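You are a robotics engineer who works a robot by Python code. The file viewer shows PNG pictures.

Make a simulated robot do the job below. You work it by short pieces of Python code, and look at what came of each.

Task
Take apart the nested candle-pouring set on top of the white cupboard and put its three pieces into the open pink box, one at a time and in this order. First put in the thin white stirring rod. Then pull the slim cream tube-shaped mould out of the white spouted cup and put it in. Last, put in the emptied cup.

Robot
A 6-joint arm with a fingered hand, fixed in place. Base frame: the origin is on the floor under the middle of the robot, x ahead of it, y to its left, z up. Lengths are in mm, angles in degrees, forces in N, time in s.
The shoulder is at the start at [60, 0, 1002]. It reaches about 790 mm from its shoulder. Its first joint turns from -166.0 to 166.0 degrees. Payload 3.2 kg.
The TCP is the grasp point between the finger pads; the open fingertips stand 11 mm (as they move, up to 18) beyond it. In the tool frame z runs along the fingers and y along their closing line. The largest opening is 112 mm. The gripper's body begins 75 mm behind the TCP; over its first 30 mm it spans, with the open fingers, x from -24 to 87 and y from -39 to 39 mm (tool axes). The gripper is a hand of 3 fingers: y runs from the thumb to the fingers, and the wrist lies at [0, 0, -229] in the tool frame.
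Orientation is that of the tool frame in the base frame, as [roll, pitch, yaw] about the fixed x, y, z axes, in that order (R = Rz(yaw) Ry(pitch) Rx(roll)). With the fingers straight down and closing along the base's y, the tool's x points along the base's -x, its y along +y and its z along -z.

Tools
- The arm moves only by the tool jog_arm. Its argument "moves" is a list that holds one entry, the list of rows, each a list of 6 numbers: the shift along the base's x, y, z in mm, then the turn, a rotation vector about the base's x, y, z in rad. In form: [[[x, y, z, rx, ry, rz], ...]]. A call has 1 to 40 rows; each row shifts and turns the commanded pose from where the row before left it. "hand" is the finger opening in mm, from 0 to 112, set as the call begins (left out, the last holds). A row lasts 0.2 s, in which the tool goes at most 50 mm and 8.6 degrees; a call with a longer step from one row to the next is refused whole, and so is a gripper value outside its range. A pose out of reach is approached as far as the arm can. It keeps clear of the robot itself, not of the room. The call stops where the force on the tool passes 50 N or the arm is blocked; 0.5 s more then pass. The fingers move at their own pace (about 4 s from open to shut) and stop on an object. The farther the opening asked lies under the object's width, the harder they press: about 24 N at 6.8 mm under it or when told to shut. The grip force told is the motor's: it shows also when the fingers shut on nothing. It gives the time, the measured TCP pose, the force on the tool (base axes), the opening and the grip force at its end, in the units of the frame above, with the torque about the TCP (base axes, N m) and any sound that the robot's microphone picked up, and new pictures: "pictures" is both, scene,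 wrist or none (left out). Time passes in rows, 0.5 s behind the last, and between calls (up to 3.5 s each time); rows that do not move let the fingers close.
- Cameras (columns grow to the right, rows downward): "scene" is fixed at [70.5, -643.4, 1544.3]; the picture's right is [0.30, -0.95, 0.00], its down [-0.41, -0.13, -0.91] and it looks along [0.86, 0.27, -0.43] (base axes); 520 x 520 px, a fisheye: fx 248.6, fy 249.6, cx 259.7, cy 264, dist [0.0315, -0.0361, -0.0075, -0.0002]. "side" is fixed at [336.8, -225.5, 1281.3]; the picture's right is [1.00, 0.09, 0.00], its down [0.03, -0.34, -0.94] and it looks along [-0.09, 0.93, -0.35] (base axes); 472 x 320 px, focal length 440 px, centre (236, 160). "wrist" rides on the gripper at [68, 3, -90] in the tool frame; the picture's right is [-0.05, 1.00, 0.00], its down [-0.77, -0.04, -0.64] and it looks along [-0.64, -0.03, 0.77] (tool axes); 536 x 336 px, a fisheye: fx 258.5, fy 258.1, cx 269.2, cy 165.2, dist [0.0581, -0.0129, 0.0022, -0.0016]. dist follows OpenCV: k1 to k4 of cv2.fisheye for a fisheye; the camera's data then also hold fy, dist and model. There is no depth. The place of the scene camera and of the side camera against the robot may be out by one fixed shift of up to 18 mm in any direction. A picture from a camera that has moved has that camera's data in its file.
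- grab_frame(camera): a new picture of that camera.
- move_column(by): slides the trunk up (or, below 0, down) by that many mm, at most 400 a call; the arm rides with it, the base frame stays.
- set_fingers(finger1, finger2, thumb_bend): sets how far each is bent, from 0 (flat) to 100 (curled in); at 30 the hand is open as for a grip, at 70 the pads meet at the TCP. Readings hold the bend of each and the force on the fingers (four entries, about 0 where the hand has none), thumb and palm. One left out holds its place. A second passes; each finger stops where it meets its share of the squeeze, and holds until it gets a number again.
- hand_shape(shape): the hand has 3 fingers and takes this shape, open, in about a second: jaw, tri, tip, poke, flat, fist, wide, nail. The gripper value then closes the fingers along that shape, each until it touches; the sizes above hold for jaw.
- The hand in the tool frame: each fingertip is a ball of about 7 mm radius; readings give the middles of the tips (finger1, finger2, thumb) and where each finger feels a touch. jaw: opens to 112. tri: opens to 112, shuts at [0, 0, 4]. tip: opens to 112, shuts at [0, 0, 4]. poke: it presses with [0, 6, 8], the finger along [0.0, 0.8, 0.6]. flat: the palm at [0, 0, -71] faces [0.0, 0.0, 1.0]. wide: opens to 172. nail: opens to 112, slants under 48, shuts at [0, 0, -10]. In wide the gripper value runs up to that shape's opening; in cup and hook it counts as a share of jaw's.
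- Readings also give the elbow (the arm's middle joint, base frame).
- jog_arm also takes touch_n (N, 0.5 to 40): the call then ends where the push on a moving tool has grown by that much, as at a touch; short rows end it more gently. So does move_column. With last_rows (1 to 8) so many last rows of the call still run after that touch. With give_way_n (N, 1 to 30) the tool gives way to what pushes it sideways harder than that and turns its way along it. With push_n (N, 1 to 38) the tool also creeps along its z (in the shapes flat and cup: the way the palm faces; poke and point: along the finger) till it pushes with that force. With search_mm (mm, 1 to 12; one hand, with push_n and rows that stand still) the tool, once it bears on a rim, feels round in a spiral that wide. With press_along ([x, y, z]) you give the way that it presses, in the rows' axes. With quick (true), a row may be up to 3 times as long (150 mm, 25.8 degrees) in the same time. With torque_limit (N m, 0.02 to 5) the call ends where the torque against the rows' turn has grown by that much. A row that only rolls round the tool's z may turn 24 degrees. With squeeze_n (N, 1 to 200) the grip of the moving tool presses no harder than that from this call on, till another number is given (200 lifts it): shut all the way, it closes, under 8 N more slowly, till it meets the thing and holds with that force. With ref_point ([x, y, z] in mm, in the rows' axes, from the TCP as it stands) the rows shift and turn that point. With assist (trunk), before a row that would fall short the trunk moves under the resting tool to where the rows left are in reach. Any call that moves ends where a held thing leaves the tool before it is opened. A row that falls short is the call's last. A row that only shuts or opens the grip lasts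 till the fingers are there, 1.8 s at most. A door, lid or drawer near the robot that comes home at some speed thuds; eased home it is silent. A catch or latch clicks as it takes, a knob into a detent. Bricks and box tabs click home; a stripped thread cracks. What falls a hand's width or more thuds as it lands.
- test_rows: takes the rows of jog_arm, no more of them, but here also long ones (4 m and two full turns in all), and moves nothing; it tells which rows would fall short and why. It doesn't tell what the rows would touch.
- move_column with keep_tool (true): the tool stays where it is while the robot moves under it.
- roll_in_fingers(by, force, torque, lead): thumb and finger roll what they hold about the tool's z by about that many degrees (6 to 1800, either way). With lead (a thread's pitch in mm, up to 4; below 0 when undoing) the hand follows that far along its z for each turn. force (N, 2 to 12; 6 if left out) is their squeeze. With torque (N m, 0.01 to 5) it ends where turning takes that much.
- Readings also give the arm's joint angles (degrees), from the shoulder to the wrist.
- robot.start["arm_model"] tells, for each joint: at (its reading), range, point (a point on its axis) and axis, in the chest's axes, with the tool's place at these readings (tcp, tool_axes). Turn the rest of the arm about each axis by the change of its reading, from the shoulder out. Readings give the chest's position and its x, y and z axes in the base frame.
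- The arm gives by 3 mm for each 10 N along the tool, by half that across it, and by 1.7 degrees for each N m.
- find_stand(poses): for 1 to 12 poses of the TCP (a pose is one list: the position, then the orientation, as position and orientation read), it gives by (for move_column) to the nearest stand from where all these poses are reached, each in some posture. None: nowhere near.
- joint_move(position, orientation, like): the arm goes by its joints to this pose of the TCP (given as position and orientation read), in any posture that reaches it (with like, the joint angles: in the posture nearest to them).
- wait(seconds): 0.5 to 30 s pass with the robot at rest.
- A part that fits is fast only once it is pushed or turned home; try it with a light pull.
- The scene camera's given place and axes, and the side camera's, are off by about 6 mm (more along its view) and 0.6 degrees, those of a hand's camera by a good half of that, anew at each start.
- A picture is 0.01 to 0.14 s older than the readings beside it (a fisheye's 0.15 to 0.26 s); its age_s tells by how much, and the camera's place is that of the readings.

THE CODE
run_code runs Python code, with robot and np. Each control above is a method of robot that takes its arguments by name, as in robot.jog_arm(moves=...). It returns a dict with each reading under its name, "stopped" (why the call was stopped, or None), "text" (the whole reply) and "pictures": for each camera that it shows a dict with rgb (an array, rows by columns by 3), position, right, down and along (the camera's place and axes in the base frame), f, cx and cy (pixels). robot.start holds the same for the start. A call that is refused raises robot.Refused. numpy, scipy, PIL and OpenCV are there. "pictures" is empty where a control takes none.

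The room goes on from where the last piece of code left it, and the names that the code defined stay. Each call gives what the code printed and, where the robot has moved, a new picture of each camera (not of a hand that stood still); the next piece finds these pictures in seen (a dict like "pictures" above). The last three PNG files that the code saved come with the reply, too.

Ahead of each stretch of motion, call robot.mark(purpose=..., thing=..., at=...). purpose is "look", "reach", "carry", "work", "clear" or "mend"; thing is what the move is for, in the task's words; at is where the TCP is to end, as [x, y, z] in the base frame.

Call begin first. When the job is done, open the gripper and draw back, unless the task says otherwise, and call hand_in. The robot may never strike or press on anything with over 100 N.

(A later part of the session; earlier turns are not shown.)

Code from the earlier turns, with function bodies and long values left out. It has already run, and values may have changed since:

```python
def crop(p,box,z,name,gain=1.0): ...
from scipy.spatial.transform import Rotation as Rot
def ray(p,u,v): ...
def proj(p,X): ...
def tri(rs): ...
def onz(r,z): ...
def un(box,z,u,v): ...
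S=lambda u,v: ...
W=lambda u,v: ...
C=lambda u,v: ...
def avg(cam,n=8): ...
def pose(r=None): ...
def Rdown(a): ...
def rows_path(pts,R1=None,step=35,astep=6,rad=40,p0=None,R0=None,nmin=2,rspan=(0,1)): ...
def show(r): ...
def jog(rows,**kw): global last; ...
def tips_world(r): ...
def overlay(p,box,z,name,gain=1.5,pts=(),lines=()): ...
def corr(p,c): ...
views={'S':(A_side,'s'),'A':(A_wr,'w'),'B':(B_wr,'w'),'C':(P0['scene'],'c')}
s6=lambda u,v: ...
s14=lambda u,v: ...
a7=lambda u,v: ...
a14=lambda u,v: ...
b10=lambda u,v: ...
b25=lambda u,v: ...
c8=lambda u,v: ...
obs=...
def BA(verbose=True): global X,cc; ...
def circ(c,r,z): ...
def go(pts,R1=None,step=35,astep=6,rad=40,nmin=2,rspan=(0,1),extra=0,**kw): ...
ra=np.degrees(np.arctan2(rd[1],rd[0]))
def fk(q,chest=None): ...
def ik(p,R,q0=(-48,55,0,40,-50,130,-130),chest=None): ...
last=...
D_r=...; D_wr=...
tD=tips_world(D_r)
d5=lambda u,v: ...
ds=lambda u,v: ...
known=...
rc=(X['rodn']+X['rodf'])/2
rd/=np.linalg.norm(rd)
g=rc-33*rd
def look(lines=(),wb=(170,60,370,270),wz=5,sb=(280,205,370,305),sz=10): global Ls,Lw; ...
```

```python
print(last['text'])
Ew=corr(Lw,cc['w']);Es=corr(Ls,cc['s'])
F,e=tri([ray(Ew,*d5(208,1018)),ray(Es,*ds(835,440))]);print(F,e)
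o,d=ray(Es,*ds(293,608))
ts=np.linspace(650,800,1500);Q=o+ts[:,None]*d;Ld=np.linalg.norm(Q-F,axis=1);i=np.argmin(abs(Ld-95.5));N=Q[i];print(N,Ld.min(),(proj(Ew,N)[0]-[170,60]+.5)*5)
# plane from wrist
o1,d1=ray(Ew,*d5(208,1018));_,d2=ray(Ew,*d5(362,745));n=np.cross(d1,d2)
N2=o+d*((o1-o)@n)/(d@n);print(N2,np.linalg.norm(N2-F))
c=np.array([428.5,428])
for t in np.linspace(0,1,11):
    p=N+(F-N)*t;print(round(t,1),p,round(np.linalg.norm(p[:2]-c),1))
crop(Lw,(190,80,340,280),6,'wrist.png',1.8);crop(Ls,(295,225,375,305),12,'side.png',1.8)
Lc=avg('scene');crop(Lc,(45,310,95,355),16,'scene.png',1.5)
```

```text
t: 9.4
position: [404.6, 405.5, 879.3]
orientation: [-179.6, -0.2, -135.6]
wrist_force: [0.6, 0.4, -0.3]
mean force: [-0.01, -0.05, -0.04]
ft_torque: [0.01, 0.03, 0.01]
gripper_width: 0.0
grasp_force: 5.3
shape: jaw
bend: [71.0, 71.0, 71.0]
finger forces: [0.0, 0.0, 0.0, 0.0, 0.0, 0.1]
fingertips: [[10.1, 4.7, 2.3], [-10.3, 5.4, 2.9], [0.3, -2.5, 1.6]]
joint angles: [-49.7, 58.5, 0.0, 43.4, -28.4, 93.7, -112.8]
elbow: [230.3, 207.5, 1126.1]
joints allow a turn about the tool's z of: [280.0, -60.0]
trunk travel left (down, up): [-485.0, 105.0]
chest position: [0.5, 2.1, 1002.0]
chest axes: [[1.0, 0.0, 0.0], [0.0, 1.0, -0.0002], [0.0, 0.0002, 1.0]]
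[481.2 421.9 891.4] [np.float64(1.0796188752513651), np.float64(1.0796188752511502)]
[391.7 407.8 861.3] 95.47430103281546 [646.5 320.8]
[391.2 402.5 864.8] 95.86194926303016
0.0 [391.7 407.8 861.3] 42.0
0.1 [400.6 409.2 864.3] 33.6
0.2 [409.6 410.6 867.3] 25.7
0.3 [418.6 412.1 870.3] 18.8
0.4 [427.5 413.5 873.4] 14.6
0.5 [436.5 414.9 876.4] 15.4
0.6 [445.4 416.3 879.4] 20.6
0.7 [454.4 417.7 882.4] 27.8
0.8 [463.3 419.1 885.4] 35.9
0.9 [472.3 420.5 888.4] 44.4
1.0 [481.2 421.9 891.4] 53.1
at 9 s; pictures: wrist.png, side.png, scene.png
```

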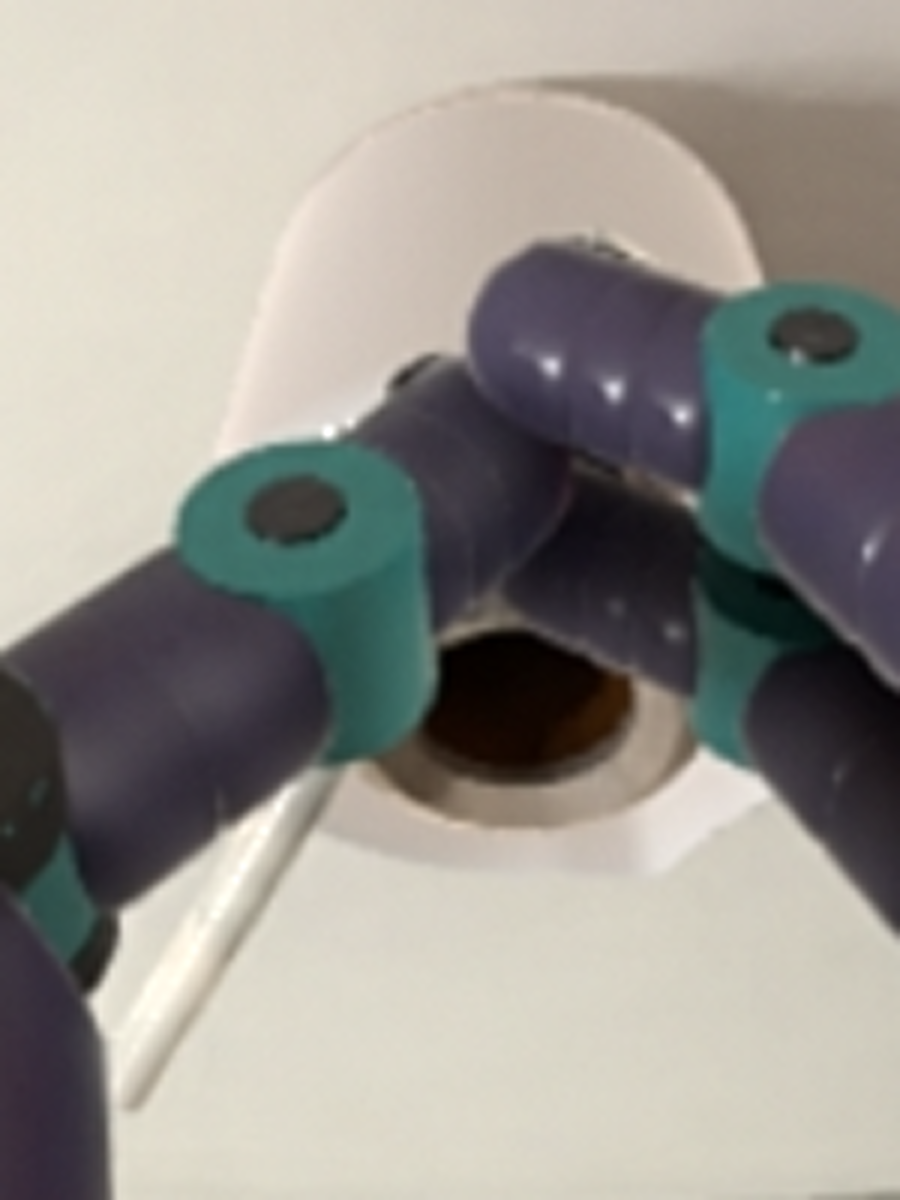

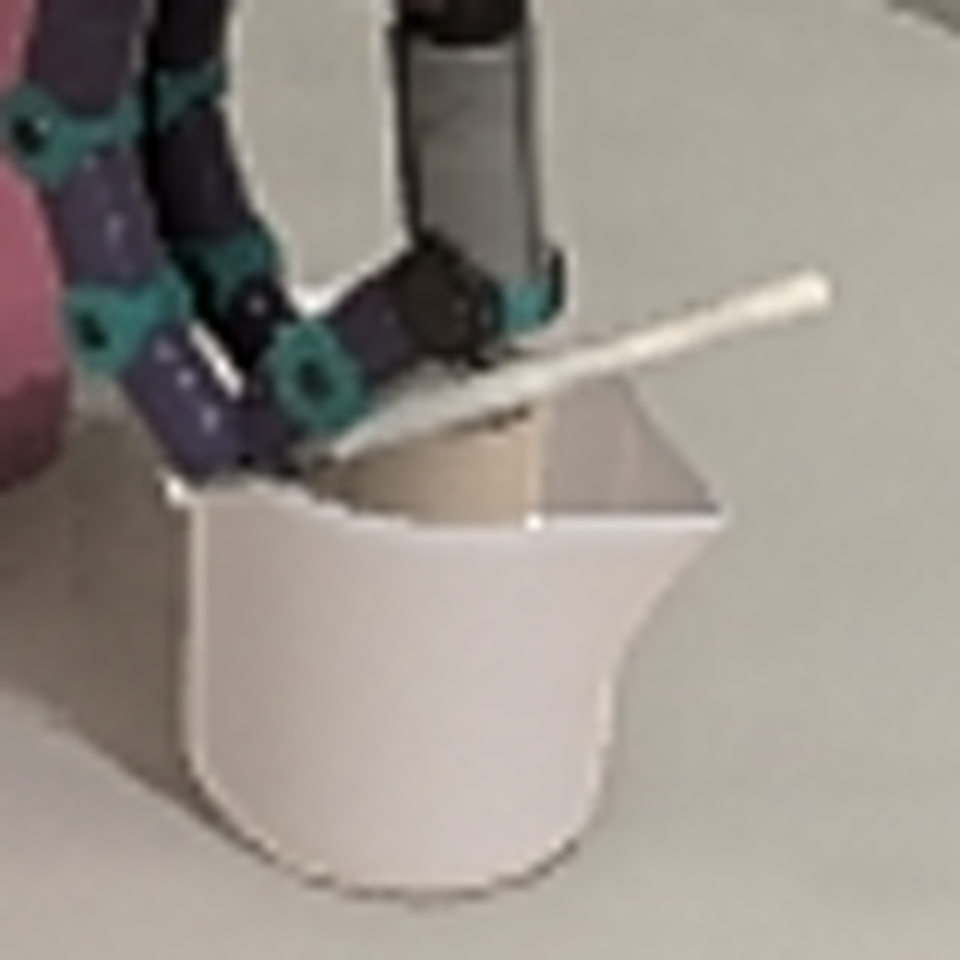

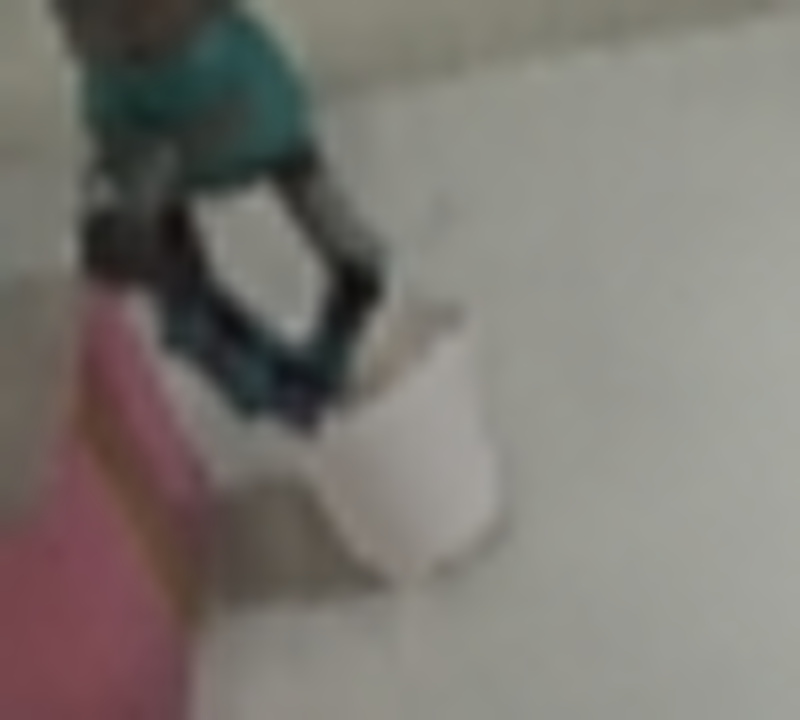

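```python
robot.mark(purpose='mend',thing='thin white stirring rod',at=[405,405,885])
jog([[0,0,.6,0,0,0]]*10)
look([],wb=(170,60,370,280))
```

```text
stopped stopped in row 10: the held thing left the tool; the commanded pose is now the measured one
t 11.9
position [403.3, 405.6, 887.3]
orientation [-179.6, -0.2, -135.6]
wrist_force [-1.1, -0.3, 0.4]
ft_torque [-0.02, -0.01, 0.0]
gripper_width 0.0
grasp_force 8.0
bend [71.0, 72.0, 70.0]
finger forces [0.0, 0.1, 0.0, 0.0, 0.0, 0.0]
fingertips [[10.2, 3.6, 3.4], [-9.9, 4.2, 3.2], [-0.3, -1.2, 2.4]]
joint angles [-49.8, 58.4, 0.0, 42.0, -29.2, 95.6, -113.6]
+ joints allow a turn about the tool's z of [280.0, -50.0]
+ stopped in row 10 the held thing left the tool; the commanded pose is now the measured one
at 12 s; pictures: scene, wrist, side, wrist.png, side.png
```

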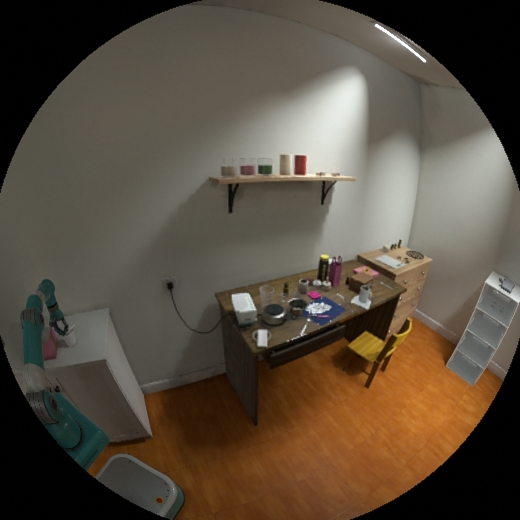

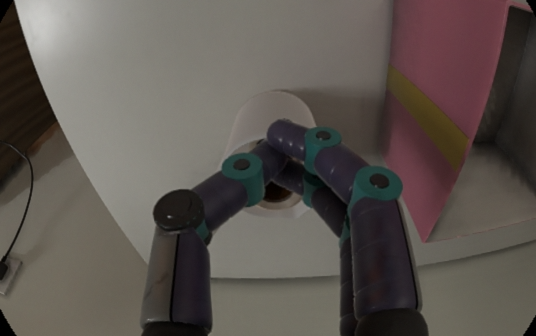

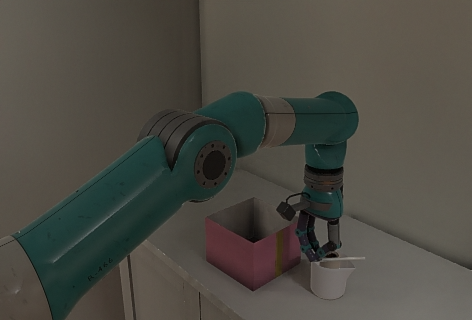

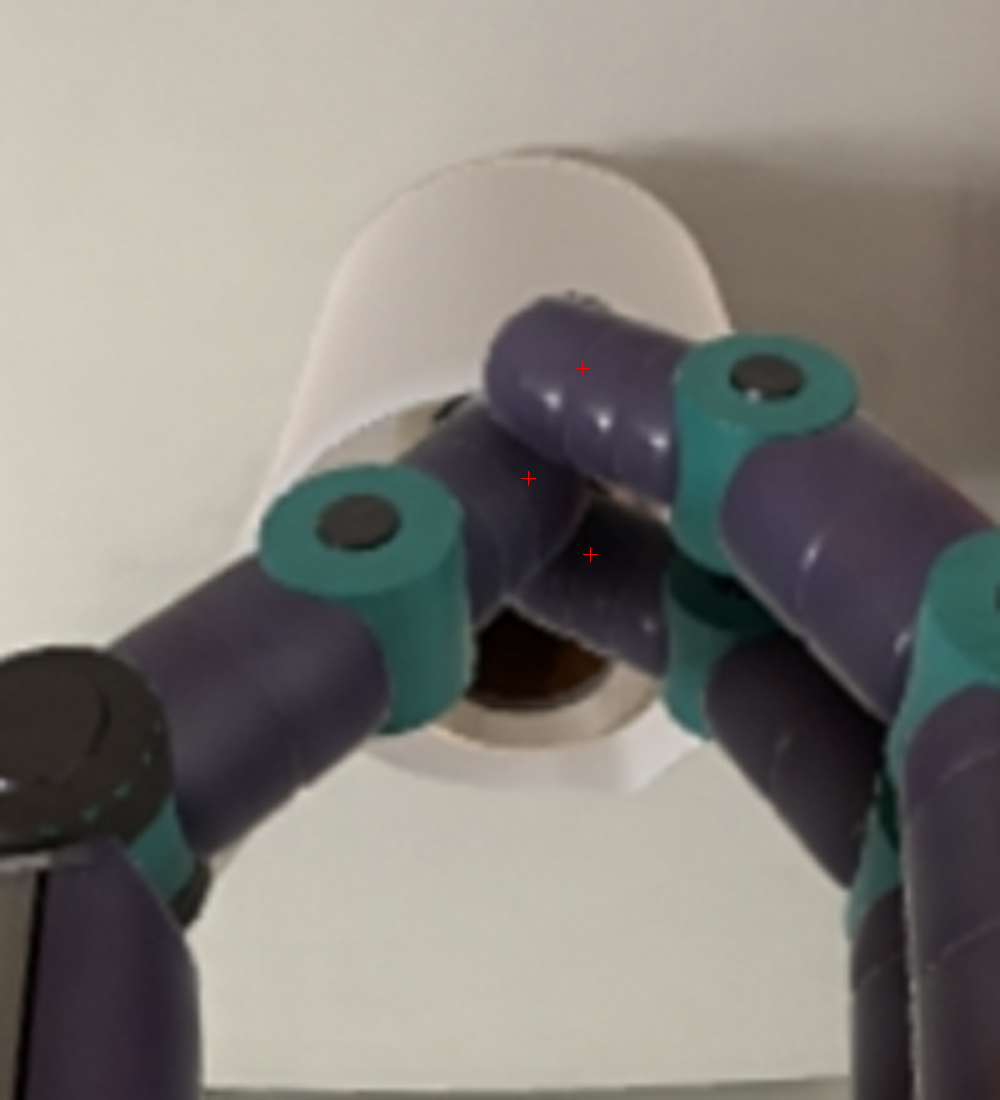

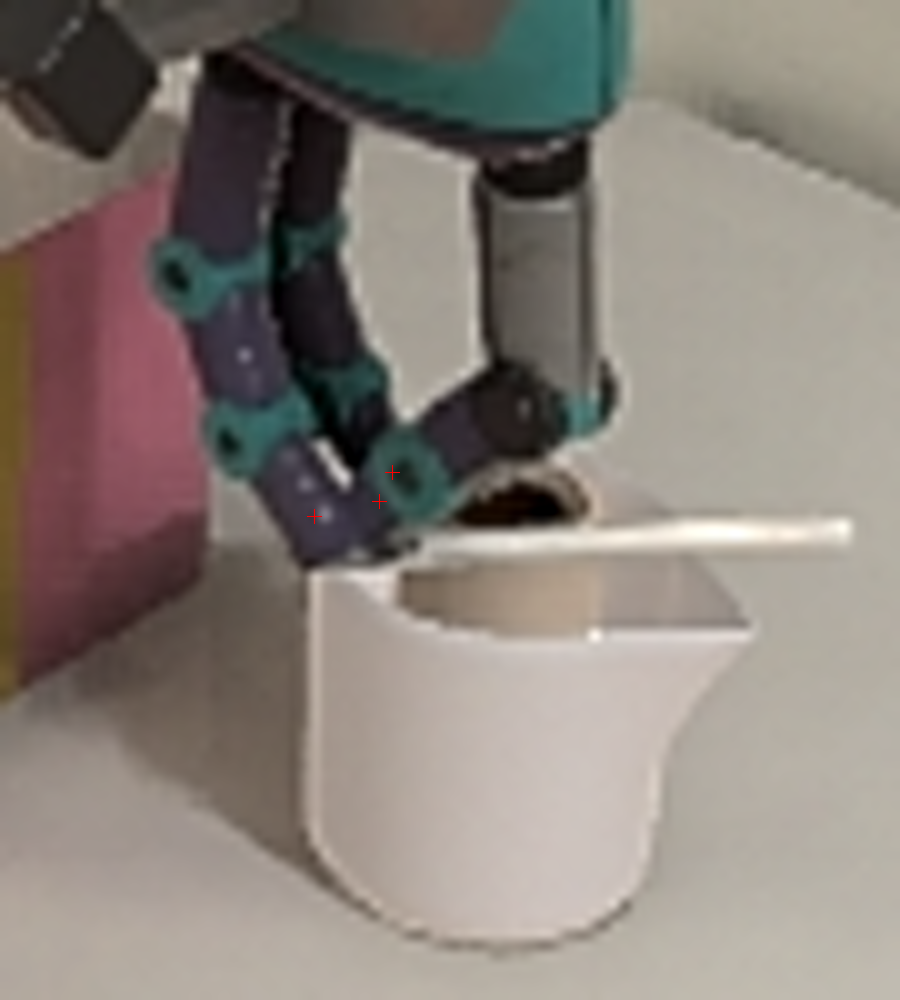

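```python
Lw=avg('wrist',8);Ls=avg('side',8);Lc=avg('scene',8)
Ew=corr(Lw,cc['w']);Es=corr(Ls,cc['s'])
F,e=tri([ray(Ew,*d5(195,880)),ray(Es,*ds(848,533))]);print(F,e)
for z in (868,873.3,878):
    print(z,onz(ray(Es,*ds(848,533)),z),onz(ray(Es,*ds(430,548)),z))
crop(Lw,(190,100,320,260),7,'wrist.png',1.8);crop(Ls,(295,235,375,295),14,'side.png',1.8)
crop(Lc,(50,312,90,350),20,'scene.png',1.8)
```

```text
[485.1 420.1 875.9] [np.float64(2.2650299190066874), np.float64(2.2650299190066043)]
868 [486.5 428.6 868. ] [415.  417.8 868. ]
873.3 [484.5 420.3 873.3] [413.9 409.5 873.3]
878 [482.8 412.9 878. ] [413.  402.2 878. ]
at 12 s; pictures: wrist.png, side.png, scene.png
```

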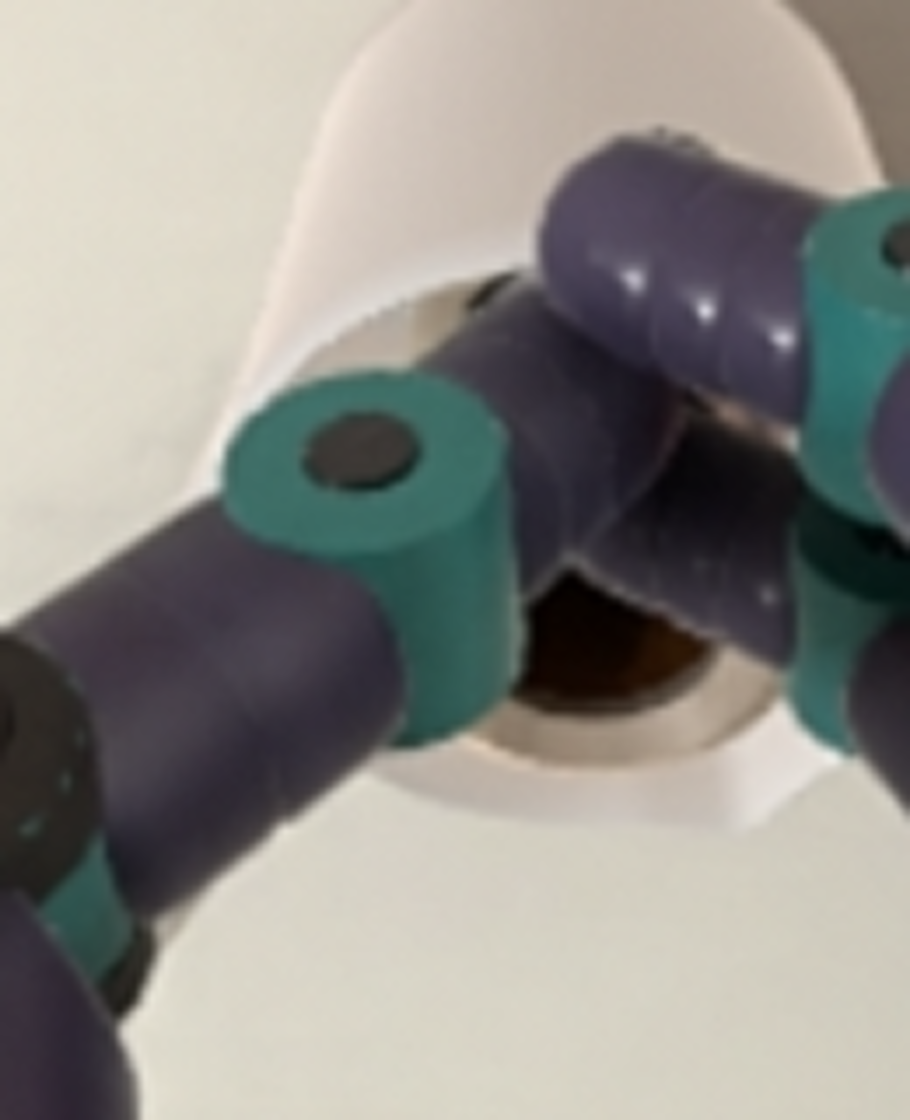

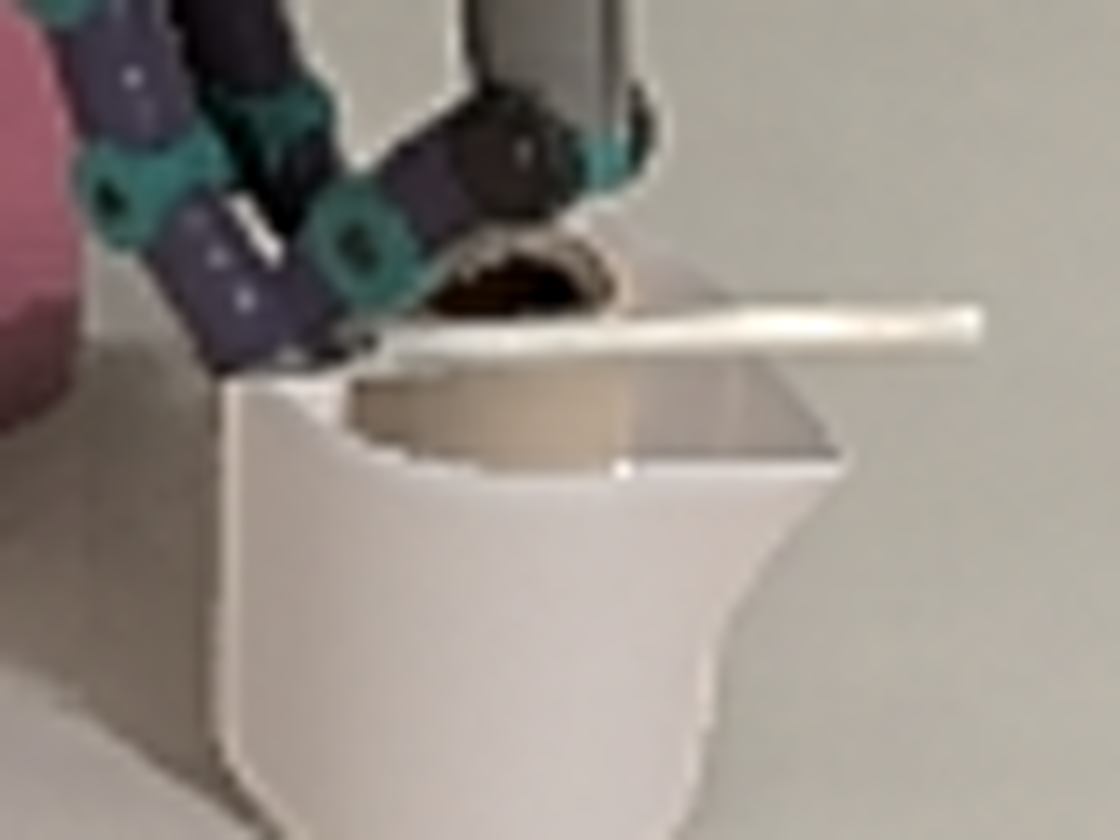

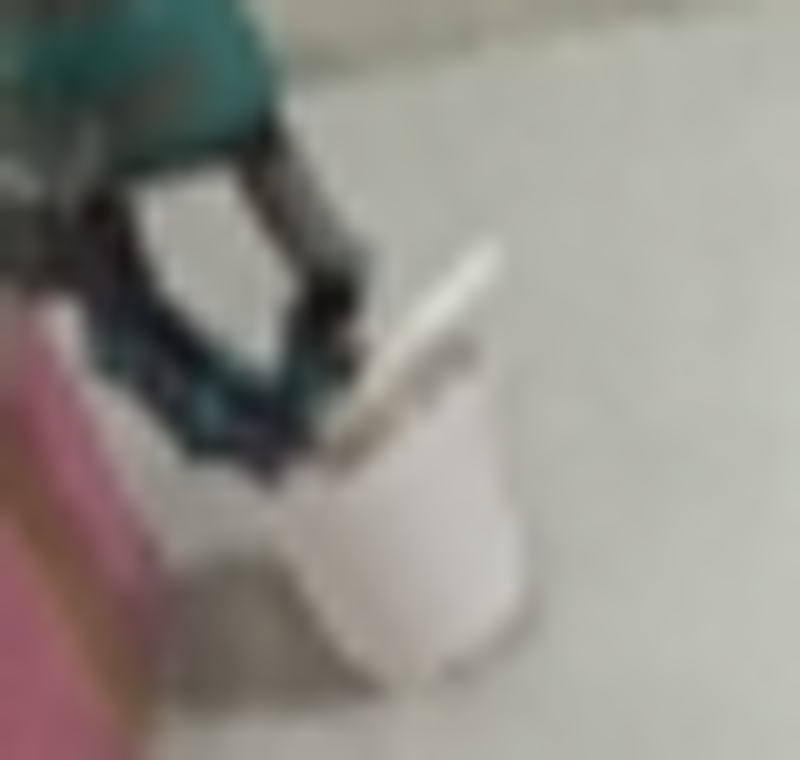

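```python
robot.mark(purpose='mend',thing='thin white stirring rod',at=[404,405,902])
jog([[0,0,.8,0,0,0]]*12+[[0,0,1.5,0,0,0]]*4)
look([],wb=(170,60,370,280))
```

```text
stopped None
t 15.4
position [403.8, 405.9, 901.3]
orientation [-179.6, -0.2, -135.6]
wrist_force [-0.1, -0.3, 0.4]
ft_torque [-0.01, 0.0, -0.03]
gripper_width 0.0
grasp_force 3.0
bend [71.0, 71.0, 70.0]
finger forces [0.1, 0.1, 0.1, 0.0, 0.1, 0.1]
fingertips [[10.1, 5.3, 4.3], [-10.4, 5.0, 4.0], [-0.1, -2.9, 2.5]]
joint angles [-49.8, 58.2, 0.0, 39.0, -31.1, 99.8, -115.4]
+ joints allow a turn about the tool's z of [280.0, -50.0]
at 15 s; pictures: scene, wrist, side, wrist.png, side.png
```

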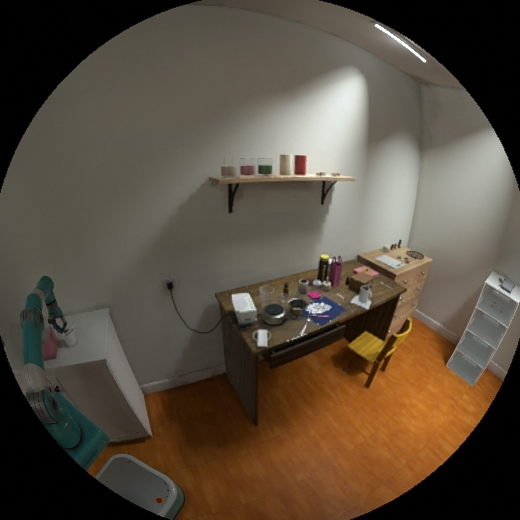

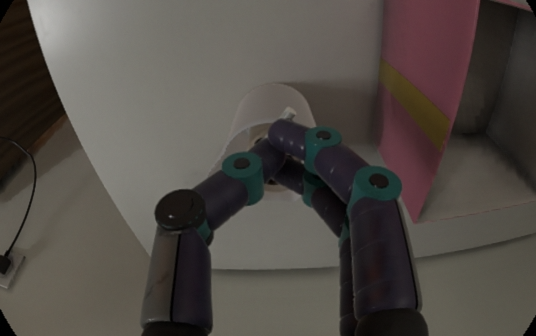

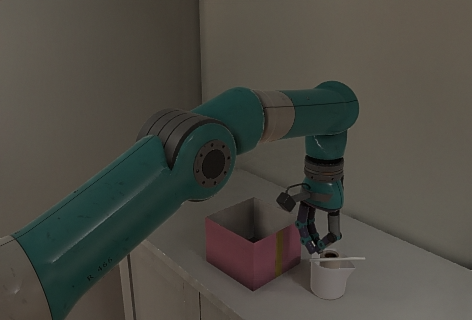

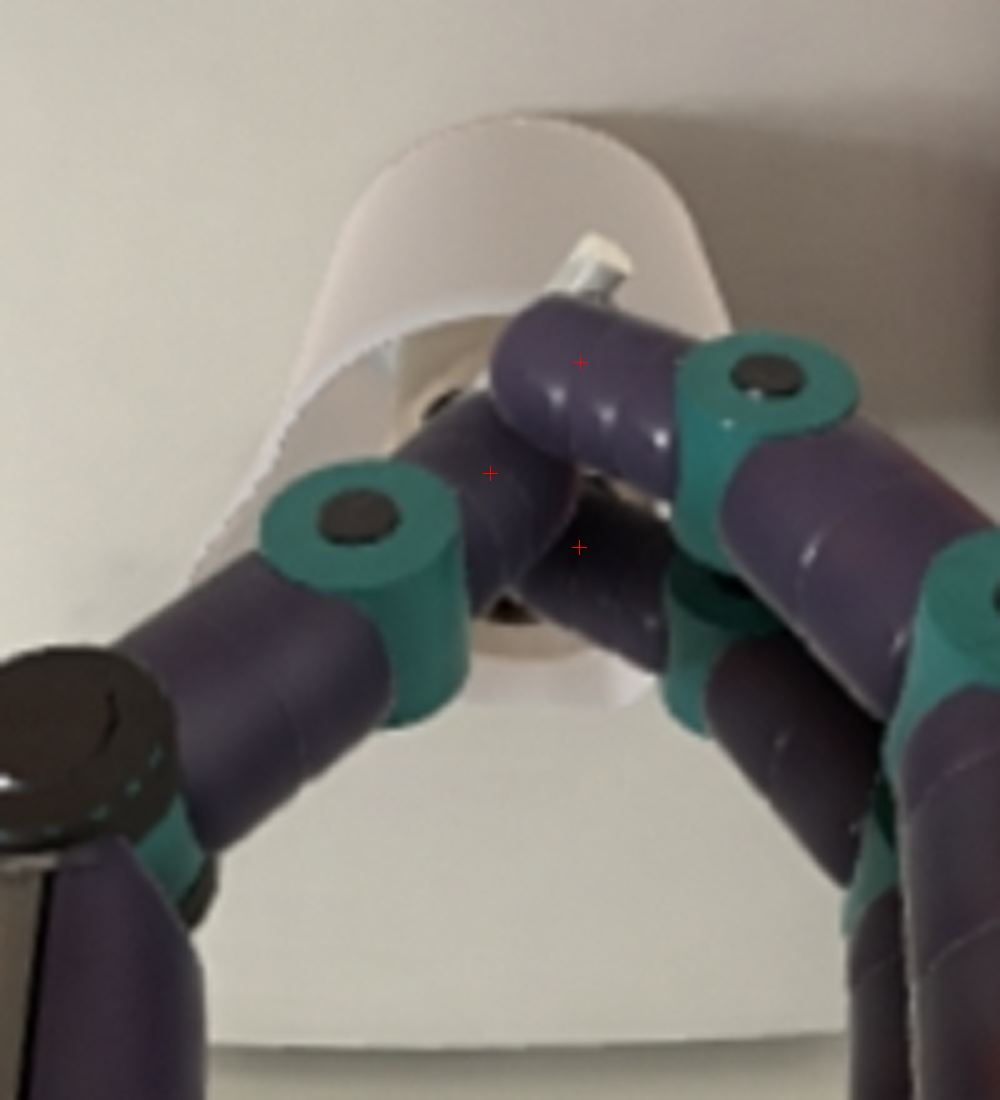

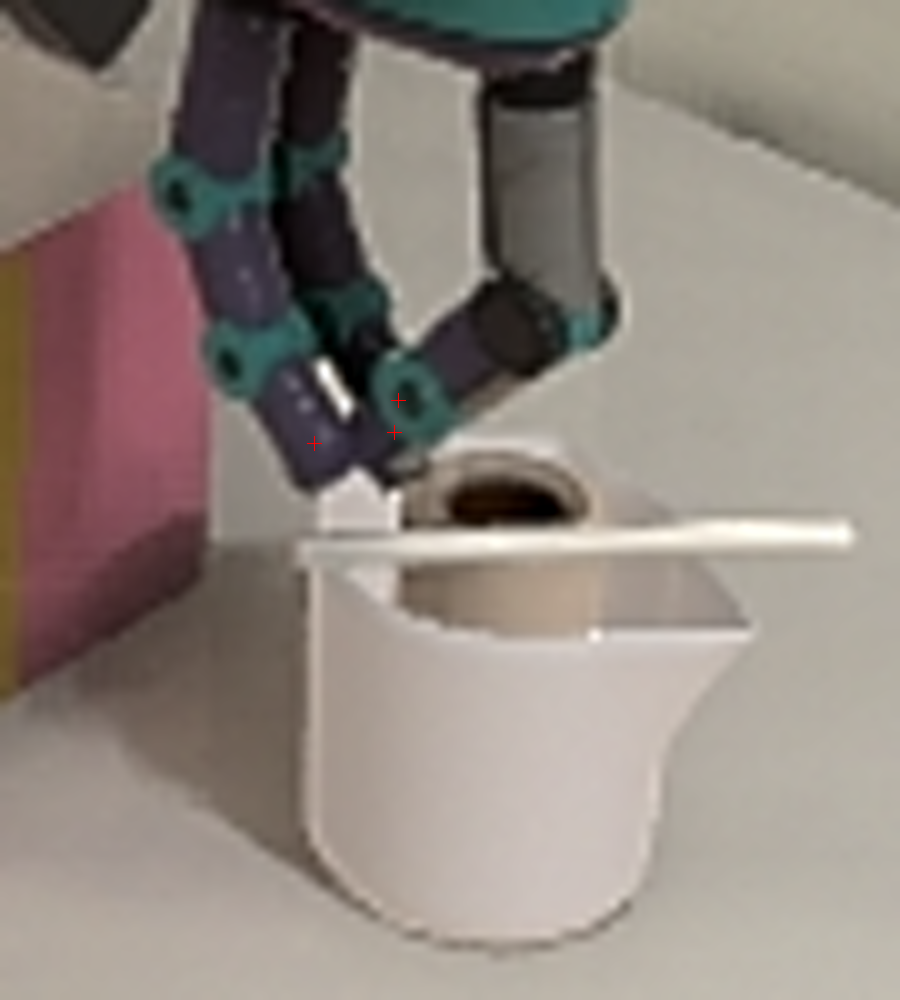

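```python
Ew=corr(Lw,cc['w']);Es=corr(Ls,cc['s'])
N,e=tri([ray(Ew,*d5(603,258)),ray(Es,*ds(299,555))]);F=onz(ray(Es,*ds(850,535)),873);print(N,e,F,np.linalg.norm(F-N))
rd=(F-N)/np.linalg.norm(F-N);ra=np.degrees(np.arctan2(rd[1],rd[0]));g=N+10*rd;print(ra,g)
robot.mark(purpose='mend',thing='thin white stirring rod',at=[float(g[0]),float(g[1]),898])
last=robot.hand_shape(shape='tip');show(last)
go([[g[0],g[1],898]],Rdown(ra),step=10,astep=4,hand=20)
look([[N,F]],wb=(110,60,440,336),wz=3.5,sb=(270,195,370,305))
```

```text
[392.3 407.  872.5] [np.float64(0.27166277326577276), np.float64(0.27166277326577093)] [484.9 420.2 873. ] 93.49823360914255
8.104776103274055 [402.2 408.4 872.5]
stopped None
t 16.3
position [403.9, 405.9, 901.3]
orientation [-179.6, -0.2, -135.6]
wrist_force [0.0, -0.5, -0.5]
ft_torque [0.02, -0.01, 0.0]
gripper_width 111.9
grasp_force 0.1
bend [33.0, 33.0, 32.0]
finger forces [0.1, 0.0, 0.0, 0.0, 0.0, 0.0]
fingertips [[10.0, 58.7, 6.4], [-9.7, 57.9, 7.2], [0.0, -59.1, 4.3]]
joint angles [-49.8, 58.3, 0.0, 39.0, -31.1, 99.8, -115.4]
14 every row is in reach
stopped None
t 19.4
position [403.6, 408.0, 898.3]
orientation [-179.7, -0.1, -171.6]
wrist_force [-0.3, -0.5, 0.4]
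ft_torque [0.0, -0.01, 0.01]
gripper_width 20.5
grasp_force 0.1
bend [63.0, 63.0, 63.0]
finger forces [0.1, 0.0, 0.0, 0.1, 0.0, 0.0]
fingertips [[10.1, 17.7, 4.1], [-10.1, 15.8, 3.9], [-0.7, -18.2, 4.5]]
joint angles [-50.0, 58.8, 0.0, 38.4, -30.8, 99.8, -79.1]
+ joints allow a turn about the tool's z of [250.0, -90.0]
at 19 s; pictures: scene, wrist, side, wrist.png, side.png
```

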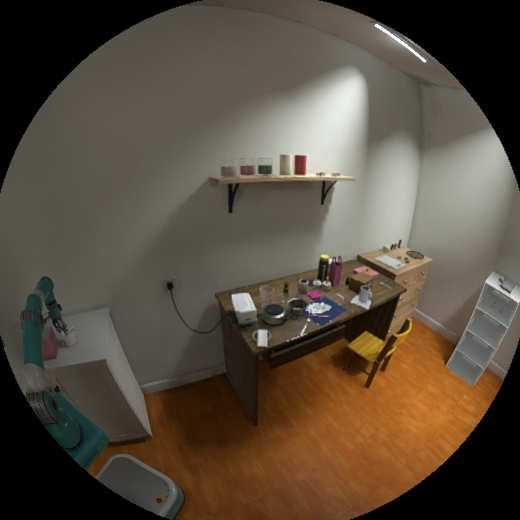

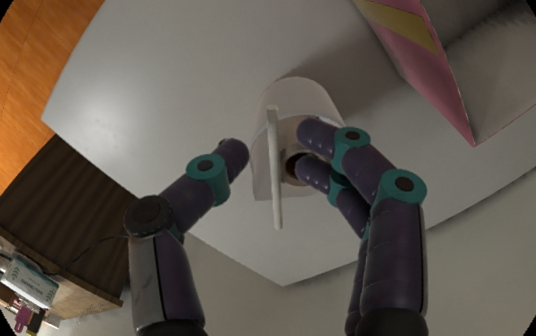

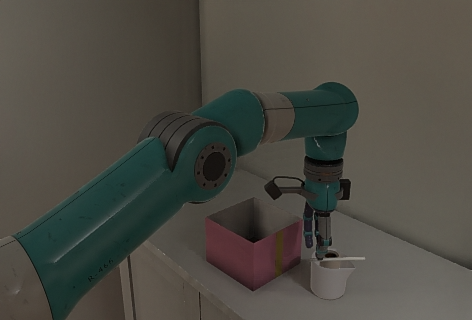

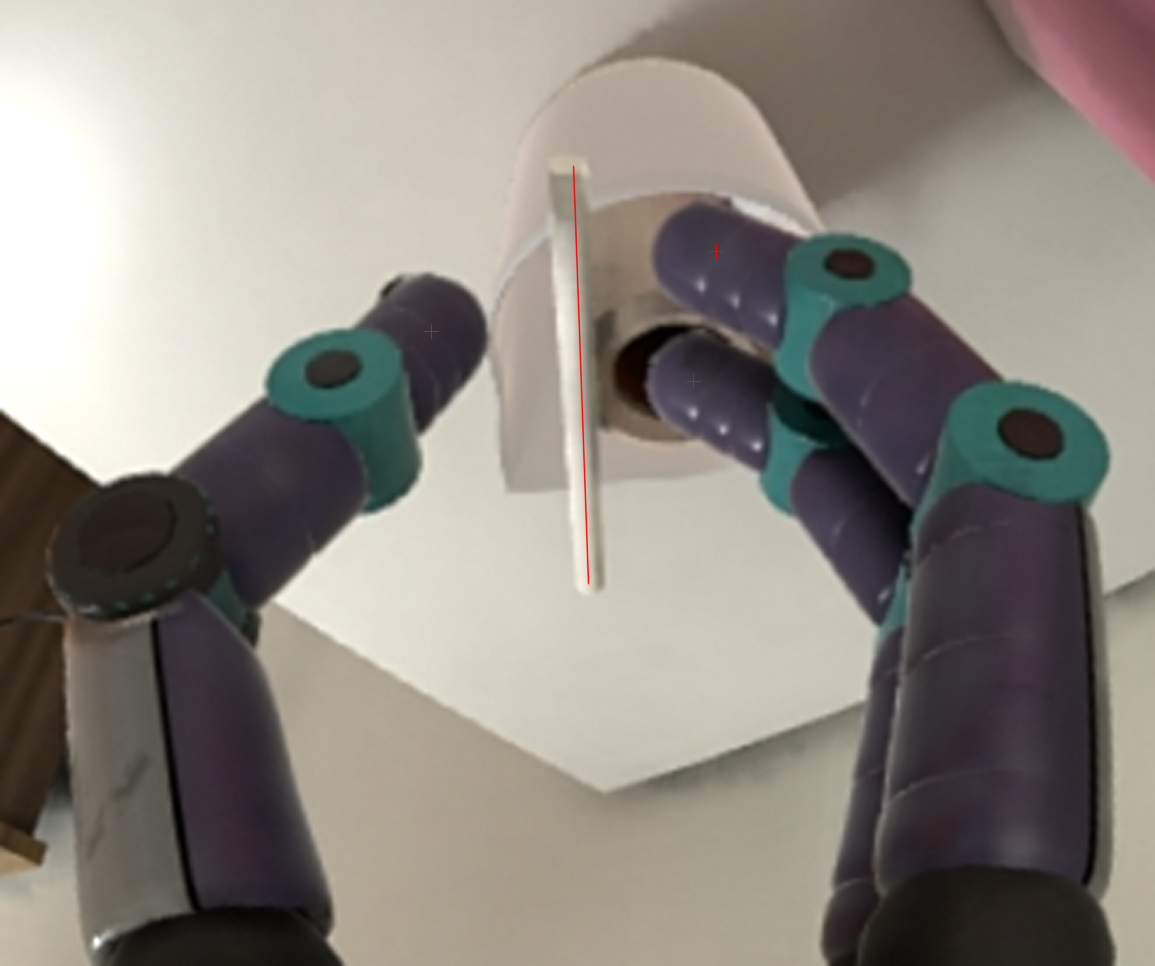

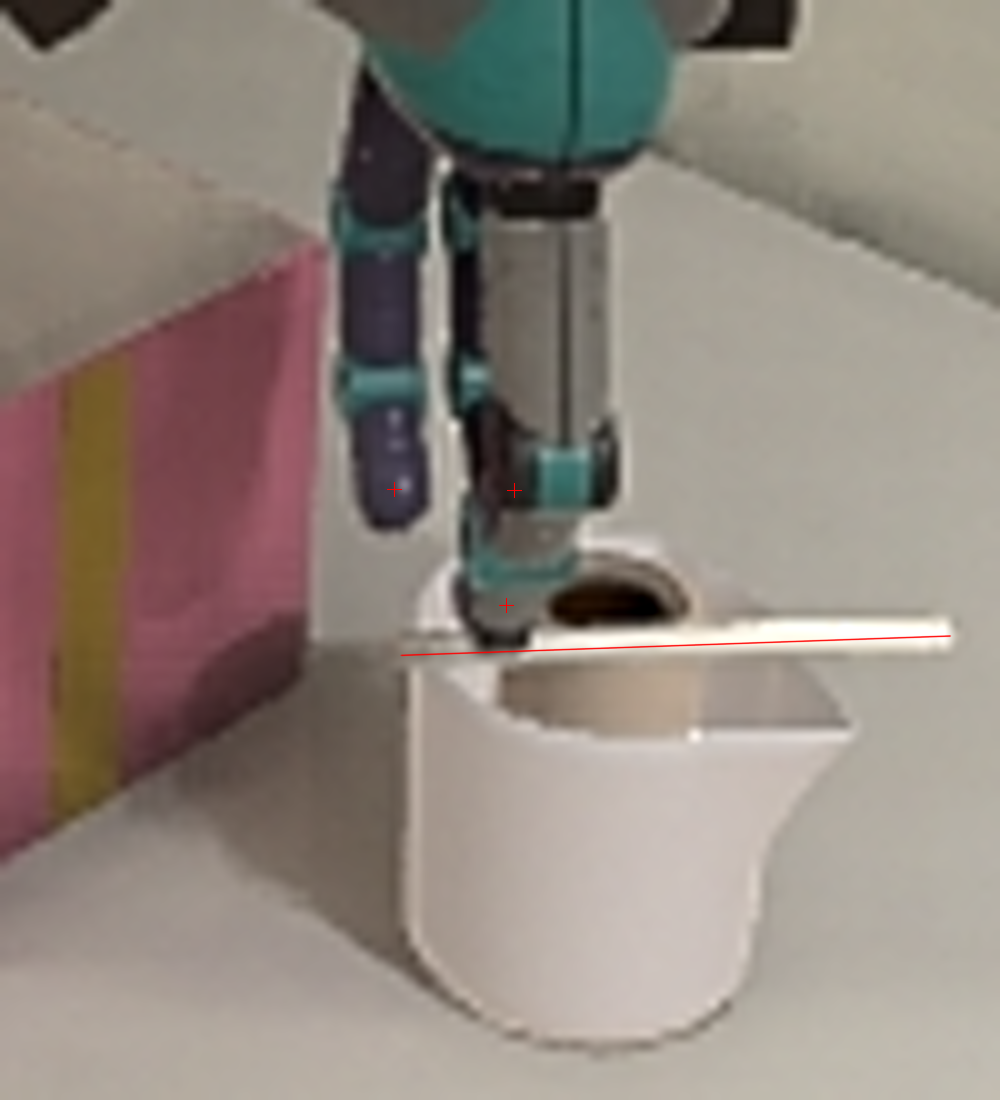

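```python
G_wr=Lw;G_side=Ls;G_r=last
g35=lambda u,v:un((110,60),3.5,u,v);gs=lambda u,v:un((270,195),10,u,v)
views['G']=(G_wr,'w');tG=tips_world(G_r)
obs['r2n']={'S':gs(400,655),'G':g35(569,168)}
obs['r2f']={'S':gs(950,634),'G':g35(590,584),'C':un((50,312),20,497,245)}
obs['sp2']={'S':gs(854,728),'G':g35(507,491)}
obs['cfar']['G']=g35(605,793);obs['cnear']['G']=(41,119.5);obs['brt']['G']=(474,148)
known+=[('S',tG[0],gs(391,492),.5),('G',tG[0],g35(706,254),1.2),('G',tG[1],g35(694,378),1.2),('G',tG[2],g35(430,329),1.2)]
BA()
Gw=corr(G_wr,cc['w']);p,R=pose(G_r)
def tool_on_x(pic,uv,x,r):
    p,R=pose(r);o,d=ray(pic,*uv);o=R.inv().apply(o-p);d=R.inv().apply(d);return o+d*(x-o[0])/d[0]
for nm,uv,x in [('f dist',(849,263),19),('f dist edge',(910,275),19),('f mid',(1030,433),19.5),('f mid edge',(1108,455),19.5),('t dist',(333,369),10),('t dist edge',(267,385),10),('t mid',(130,530),11),('t mid edge',(52,555),11)]:
    print(nm,tool_on_x(Gw,g35(*uv),x,G_r))
print(np.linalg.norm(X['r2f']-X['r2n']))
```

```text
{'s': array([ -8.1,  -3.2, -10.2,  -0.2,  -0. ,   0.2]), 'w': array([-1.3, -2. , -0.3, -0.1, -0.2,  0.1]), 'c': array([ 1.5,  7.7, -4.9, -0.1, -0.2, -0.2])} 19.997459062456286
rodn [394.8 394.3 873.6] [0.6 0.8 1.4] {'S': array([ 0.1, -0. ]), 'A': array([ 0.5, -0.5]), 'B': array([ 0. , -0.4]), 'D': array([-0.8,  0.6])}
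rodf [463.1 461.2 873.3] [1.  1.4 1.5] {'S': array([-0.1,  0.1]), 'A': array([-0.1, -0.4]), 'B': array([0.3, 0.3]), 'C': array([ 0. , -0.2]), 'D': array([-0.6,  0.4])}
spout [467.  402.9 864.4] [1.  1.1 1.4] {'S': array([-0.2,  0.1]), 'A': array([-0.1,  0.1]), 'B': array([0. , 0.2]), 'C': array([ 0.4, -0.1])}
mtop [427.3 427.1 872.8] [0.9 1.2 1.5] {'S': array([-0.2,  0. ]), 'A': array([ 0.4, -0.5]), 'B': array([-0.9,  0.6]), 'D': array([-0. , -0.2])}
bnt [297.6 414.2 896.2] [0.8 1.6 1.7] {'S': array([-0.2,  0.1]), 'A': array([0. , 0.2]), 'C': array([-0.5, -0.3])}
bnb [297.2 411.9 800.6] [0.9 1.9 2.2] {'S': array([-0.2, -0. ]), 'A': array([0.1, 0.3]), 'C': array([0.6, 0.3])}
brt [384.5 506.2 899. ] [1.  2.2 2.1] {'S': array([ 0.2, -0.3]), 'A': array([-0.1,  0.5]), 'C': array([ 0.5, -0.3]), 'G': array([-0., -2.])}
bft [287.9 593.1 898.5] [0.9 2.8 2.2] {'S': array([-0.1,  0.1]), 'A': array([-0.1,  0.2]), 'B': array([0.1, 0.1]), 'C': array([-0.7,  0.4])}
brb [384.3 508.3 800.7] [0.9 2.3 2.5] {'S': array([ 0., -0.]), 'B': array([ 0. , -0.1])}
cfar [747.  465.  802.4] [5.8 2.8 4.2] {'A': array([-0.7, -0. ]), 'B': array([ 0. , -0.1]), 'C': array([-0.3, -0.4]), 'G': array([2.1, 0.2])}
cnear [452.2 172.3 801. ] [1.8 1.6 2.2] {'A': array([-0. , -0.1]), 'C': array([-0.1,  0.2]), 'G': array([0.1, 0.4])}
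r2n [392.3 406.5 873.1] [0.7 0.7 1.1] {'S': array([ 0.1, -0. ]), 'G': array([-0. , -0.1])}
r2f [485.  420.6 873.3] [1.  1.1 1.1] {'S': array([ 0., -0.]), 'G': array([0. , 0.1]), 'C': array([0. , 0.7])}
sp2 [466.8 402.1 865.8] [1.  0.9 1.1] {'S': array([-0.1,  0.1]), 'G': array([0.1, 0.3])}
[array([-0.1, -0.1]), array([-0.2,  0.6]), array([ 0.2, -0.3]), array([ 0.5, -0.2]), array([ 0. , -0.8]), array([0.6, 1. ]), array([-0.5,  1.1]), array([1.1, 0.6]), array([ 0.4, -2.2]), array([-1.3, -2.1]), array([-1.1, -2.6]), array([-0.1,  0.2]), array([0.2, 0.6]), array([ 0.2, -0.1]), array([ 0.2, -0.2]), array([ 2.5, -0.8]), array([-0.5,  0.7]), array([0.2, 0.6])]
f dist [ 19.   28.9 -12.7]
f dist edge [ 19.   34.7 -15.1]
f mid [ 19.5  37.9 -38.9]
f mid edge [ 19.5  44.  -42. ]
t dist [ 10.  -24.9 -15.8]
t dist edge [ 10.  -31.8 -18. ]
t mid [ 11.  -39.7 -39. ]
t mid edge [ 11.  -46.8 -42.2]
93.78420741364178
at 19 s; pictures: none, as the robot has not moved
```

```python
N,F=X['r2n'],X['r2f'];rd=(F-N)/np.linalg.norm(F-N);rd[2]=0;ra=np.degrees(np.arctan2(rd[1],rd[0]))
def Rl(a,roll=0,pitch=0):  # roll: fingers point toward tool +y; pitch: fingers point away from the camera side
    return Rot.from_euler('z',a,degrees=True)*Rot.from_euler('y',-pitch,degrees=True)*Rot.from_euler('x',roll,degrees=True)*Rdown(0)
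Rg=Rl(ra,12,1.5);gp=F-13.5*rd
tg=gp-Rg.apply([0,-1.5,3.0]);pre=tg-Rg.apply([0,0,18])
print('mould',onz(ray(Gw,*g35(672,372)),871),tg,pre,Rg.apply([0,0,1]))
for ch in (1002,1080,1097): print(ch,ik(tg+[0,1.5,0],Rg,chest=[.5,2,ch]),ik(pre+[0,1.5,0],Rg,chest=[.5,2,ch]))
robot.mark(purpose='reach',thing='thin white stirring rod',at=[float(a) for a in tg])
last=robot.move_column(by=95,keep_tool=True);show(last);print(last['chest position'])
if go([pre],Rg,step=16,astep=3,hand=15):
    look([[N,F]],wb=(170,40,370,250),wz=5,sb=(295,215,385,305))
```

```text
mould [429.  427.6 871. ] [471.5 419.4 876.5] [471.6 415.6 894.1] [-0.   0.2 -1. ]
1002 (array([-42. ,  73.4,   0. ,  13.9, -22.4, 101.8, -88.7]), 1.5) (array([-41.7,  71.6,   0. ,  13.9, -23.4, 104.2, -89.8]), 2.1)
1080 (array([-42. ,  73.5,   0. ,  30.8, -13.1,  80.6, -82.9]), 0.0) (array([-41.7,  70.7,   0. ,  32.8, -13.5,  81.6, -83.5]), 0.0)
1097 (array([-42. ,  75. ,   0. ,  31.2, -12. ,  78.1, -82.4]), 0.0) (array([-41.7,  72. ,   0. ,  33.9, -12.3,  78.7, -82.9]), 0.0)
stopped None
t 21.5
position [403.6, 407.6, 898.0]
orientation [-179.8, -0.1, -171.9]
wrist_force [-0.2, 0.7, 0.2]
ft_torque [-0.01, -0.03, 0.02]
gripper_width 20.5
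grasp_force 0.1
bend [63.0, 63.0, 63.0]
finger forces [0.0, 0.0, 0.0, 0.0, 0.1, 0.1]
fingertips [[10.1, 17.7, 4.1], [-9.5, 17.1, 4.0], [-0.7, -18.2, 4.5]]
joint angles [-50.0, 63.7, 0.0, 49.6, -22.5, 79.0, -70.4]
[-0.8, -0.3, 1097.6]
7 every row is in reach
stopped None
t 23.5
position [471.2, 417.0, 893.4]
orientation [168.0, 1.6, -171.2]
wrist_force [-0.4, 0.8, 0.2]
ft_torque [0.02, -0.02, -0.03]
gripper_width 16.6
grasp_force 0.1
bend [65.0, 64.0, 64.0]
finger forces [0.0, 0.1, 0.0, 0.0, 0.0, 0.0]
fingertips [[10.3, 13.9, 5.2], [-9.6, 14.9, 3.3], [0.4, -15.3, 2.6]]
joint angles [-41.7, 72.5, 0.0, 32.9, -12.5, 79.3, -83.0]
+ joints allow a turn about the tool's z of [250.0, -90.0]
at 23 s; pictures: scene, wrist, side, wrist.png, side.png
```

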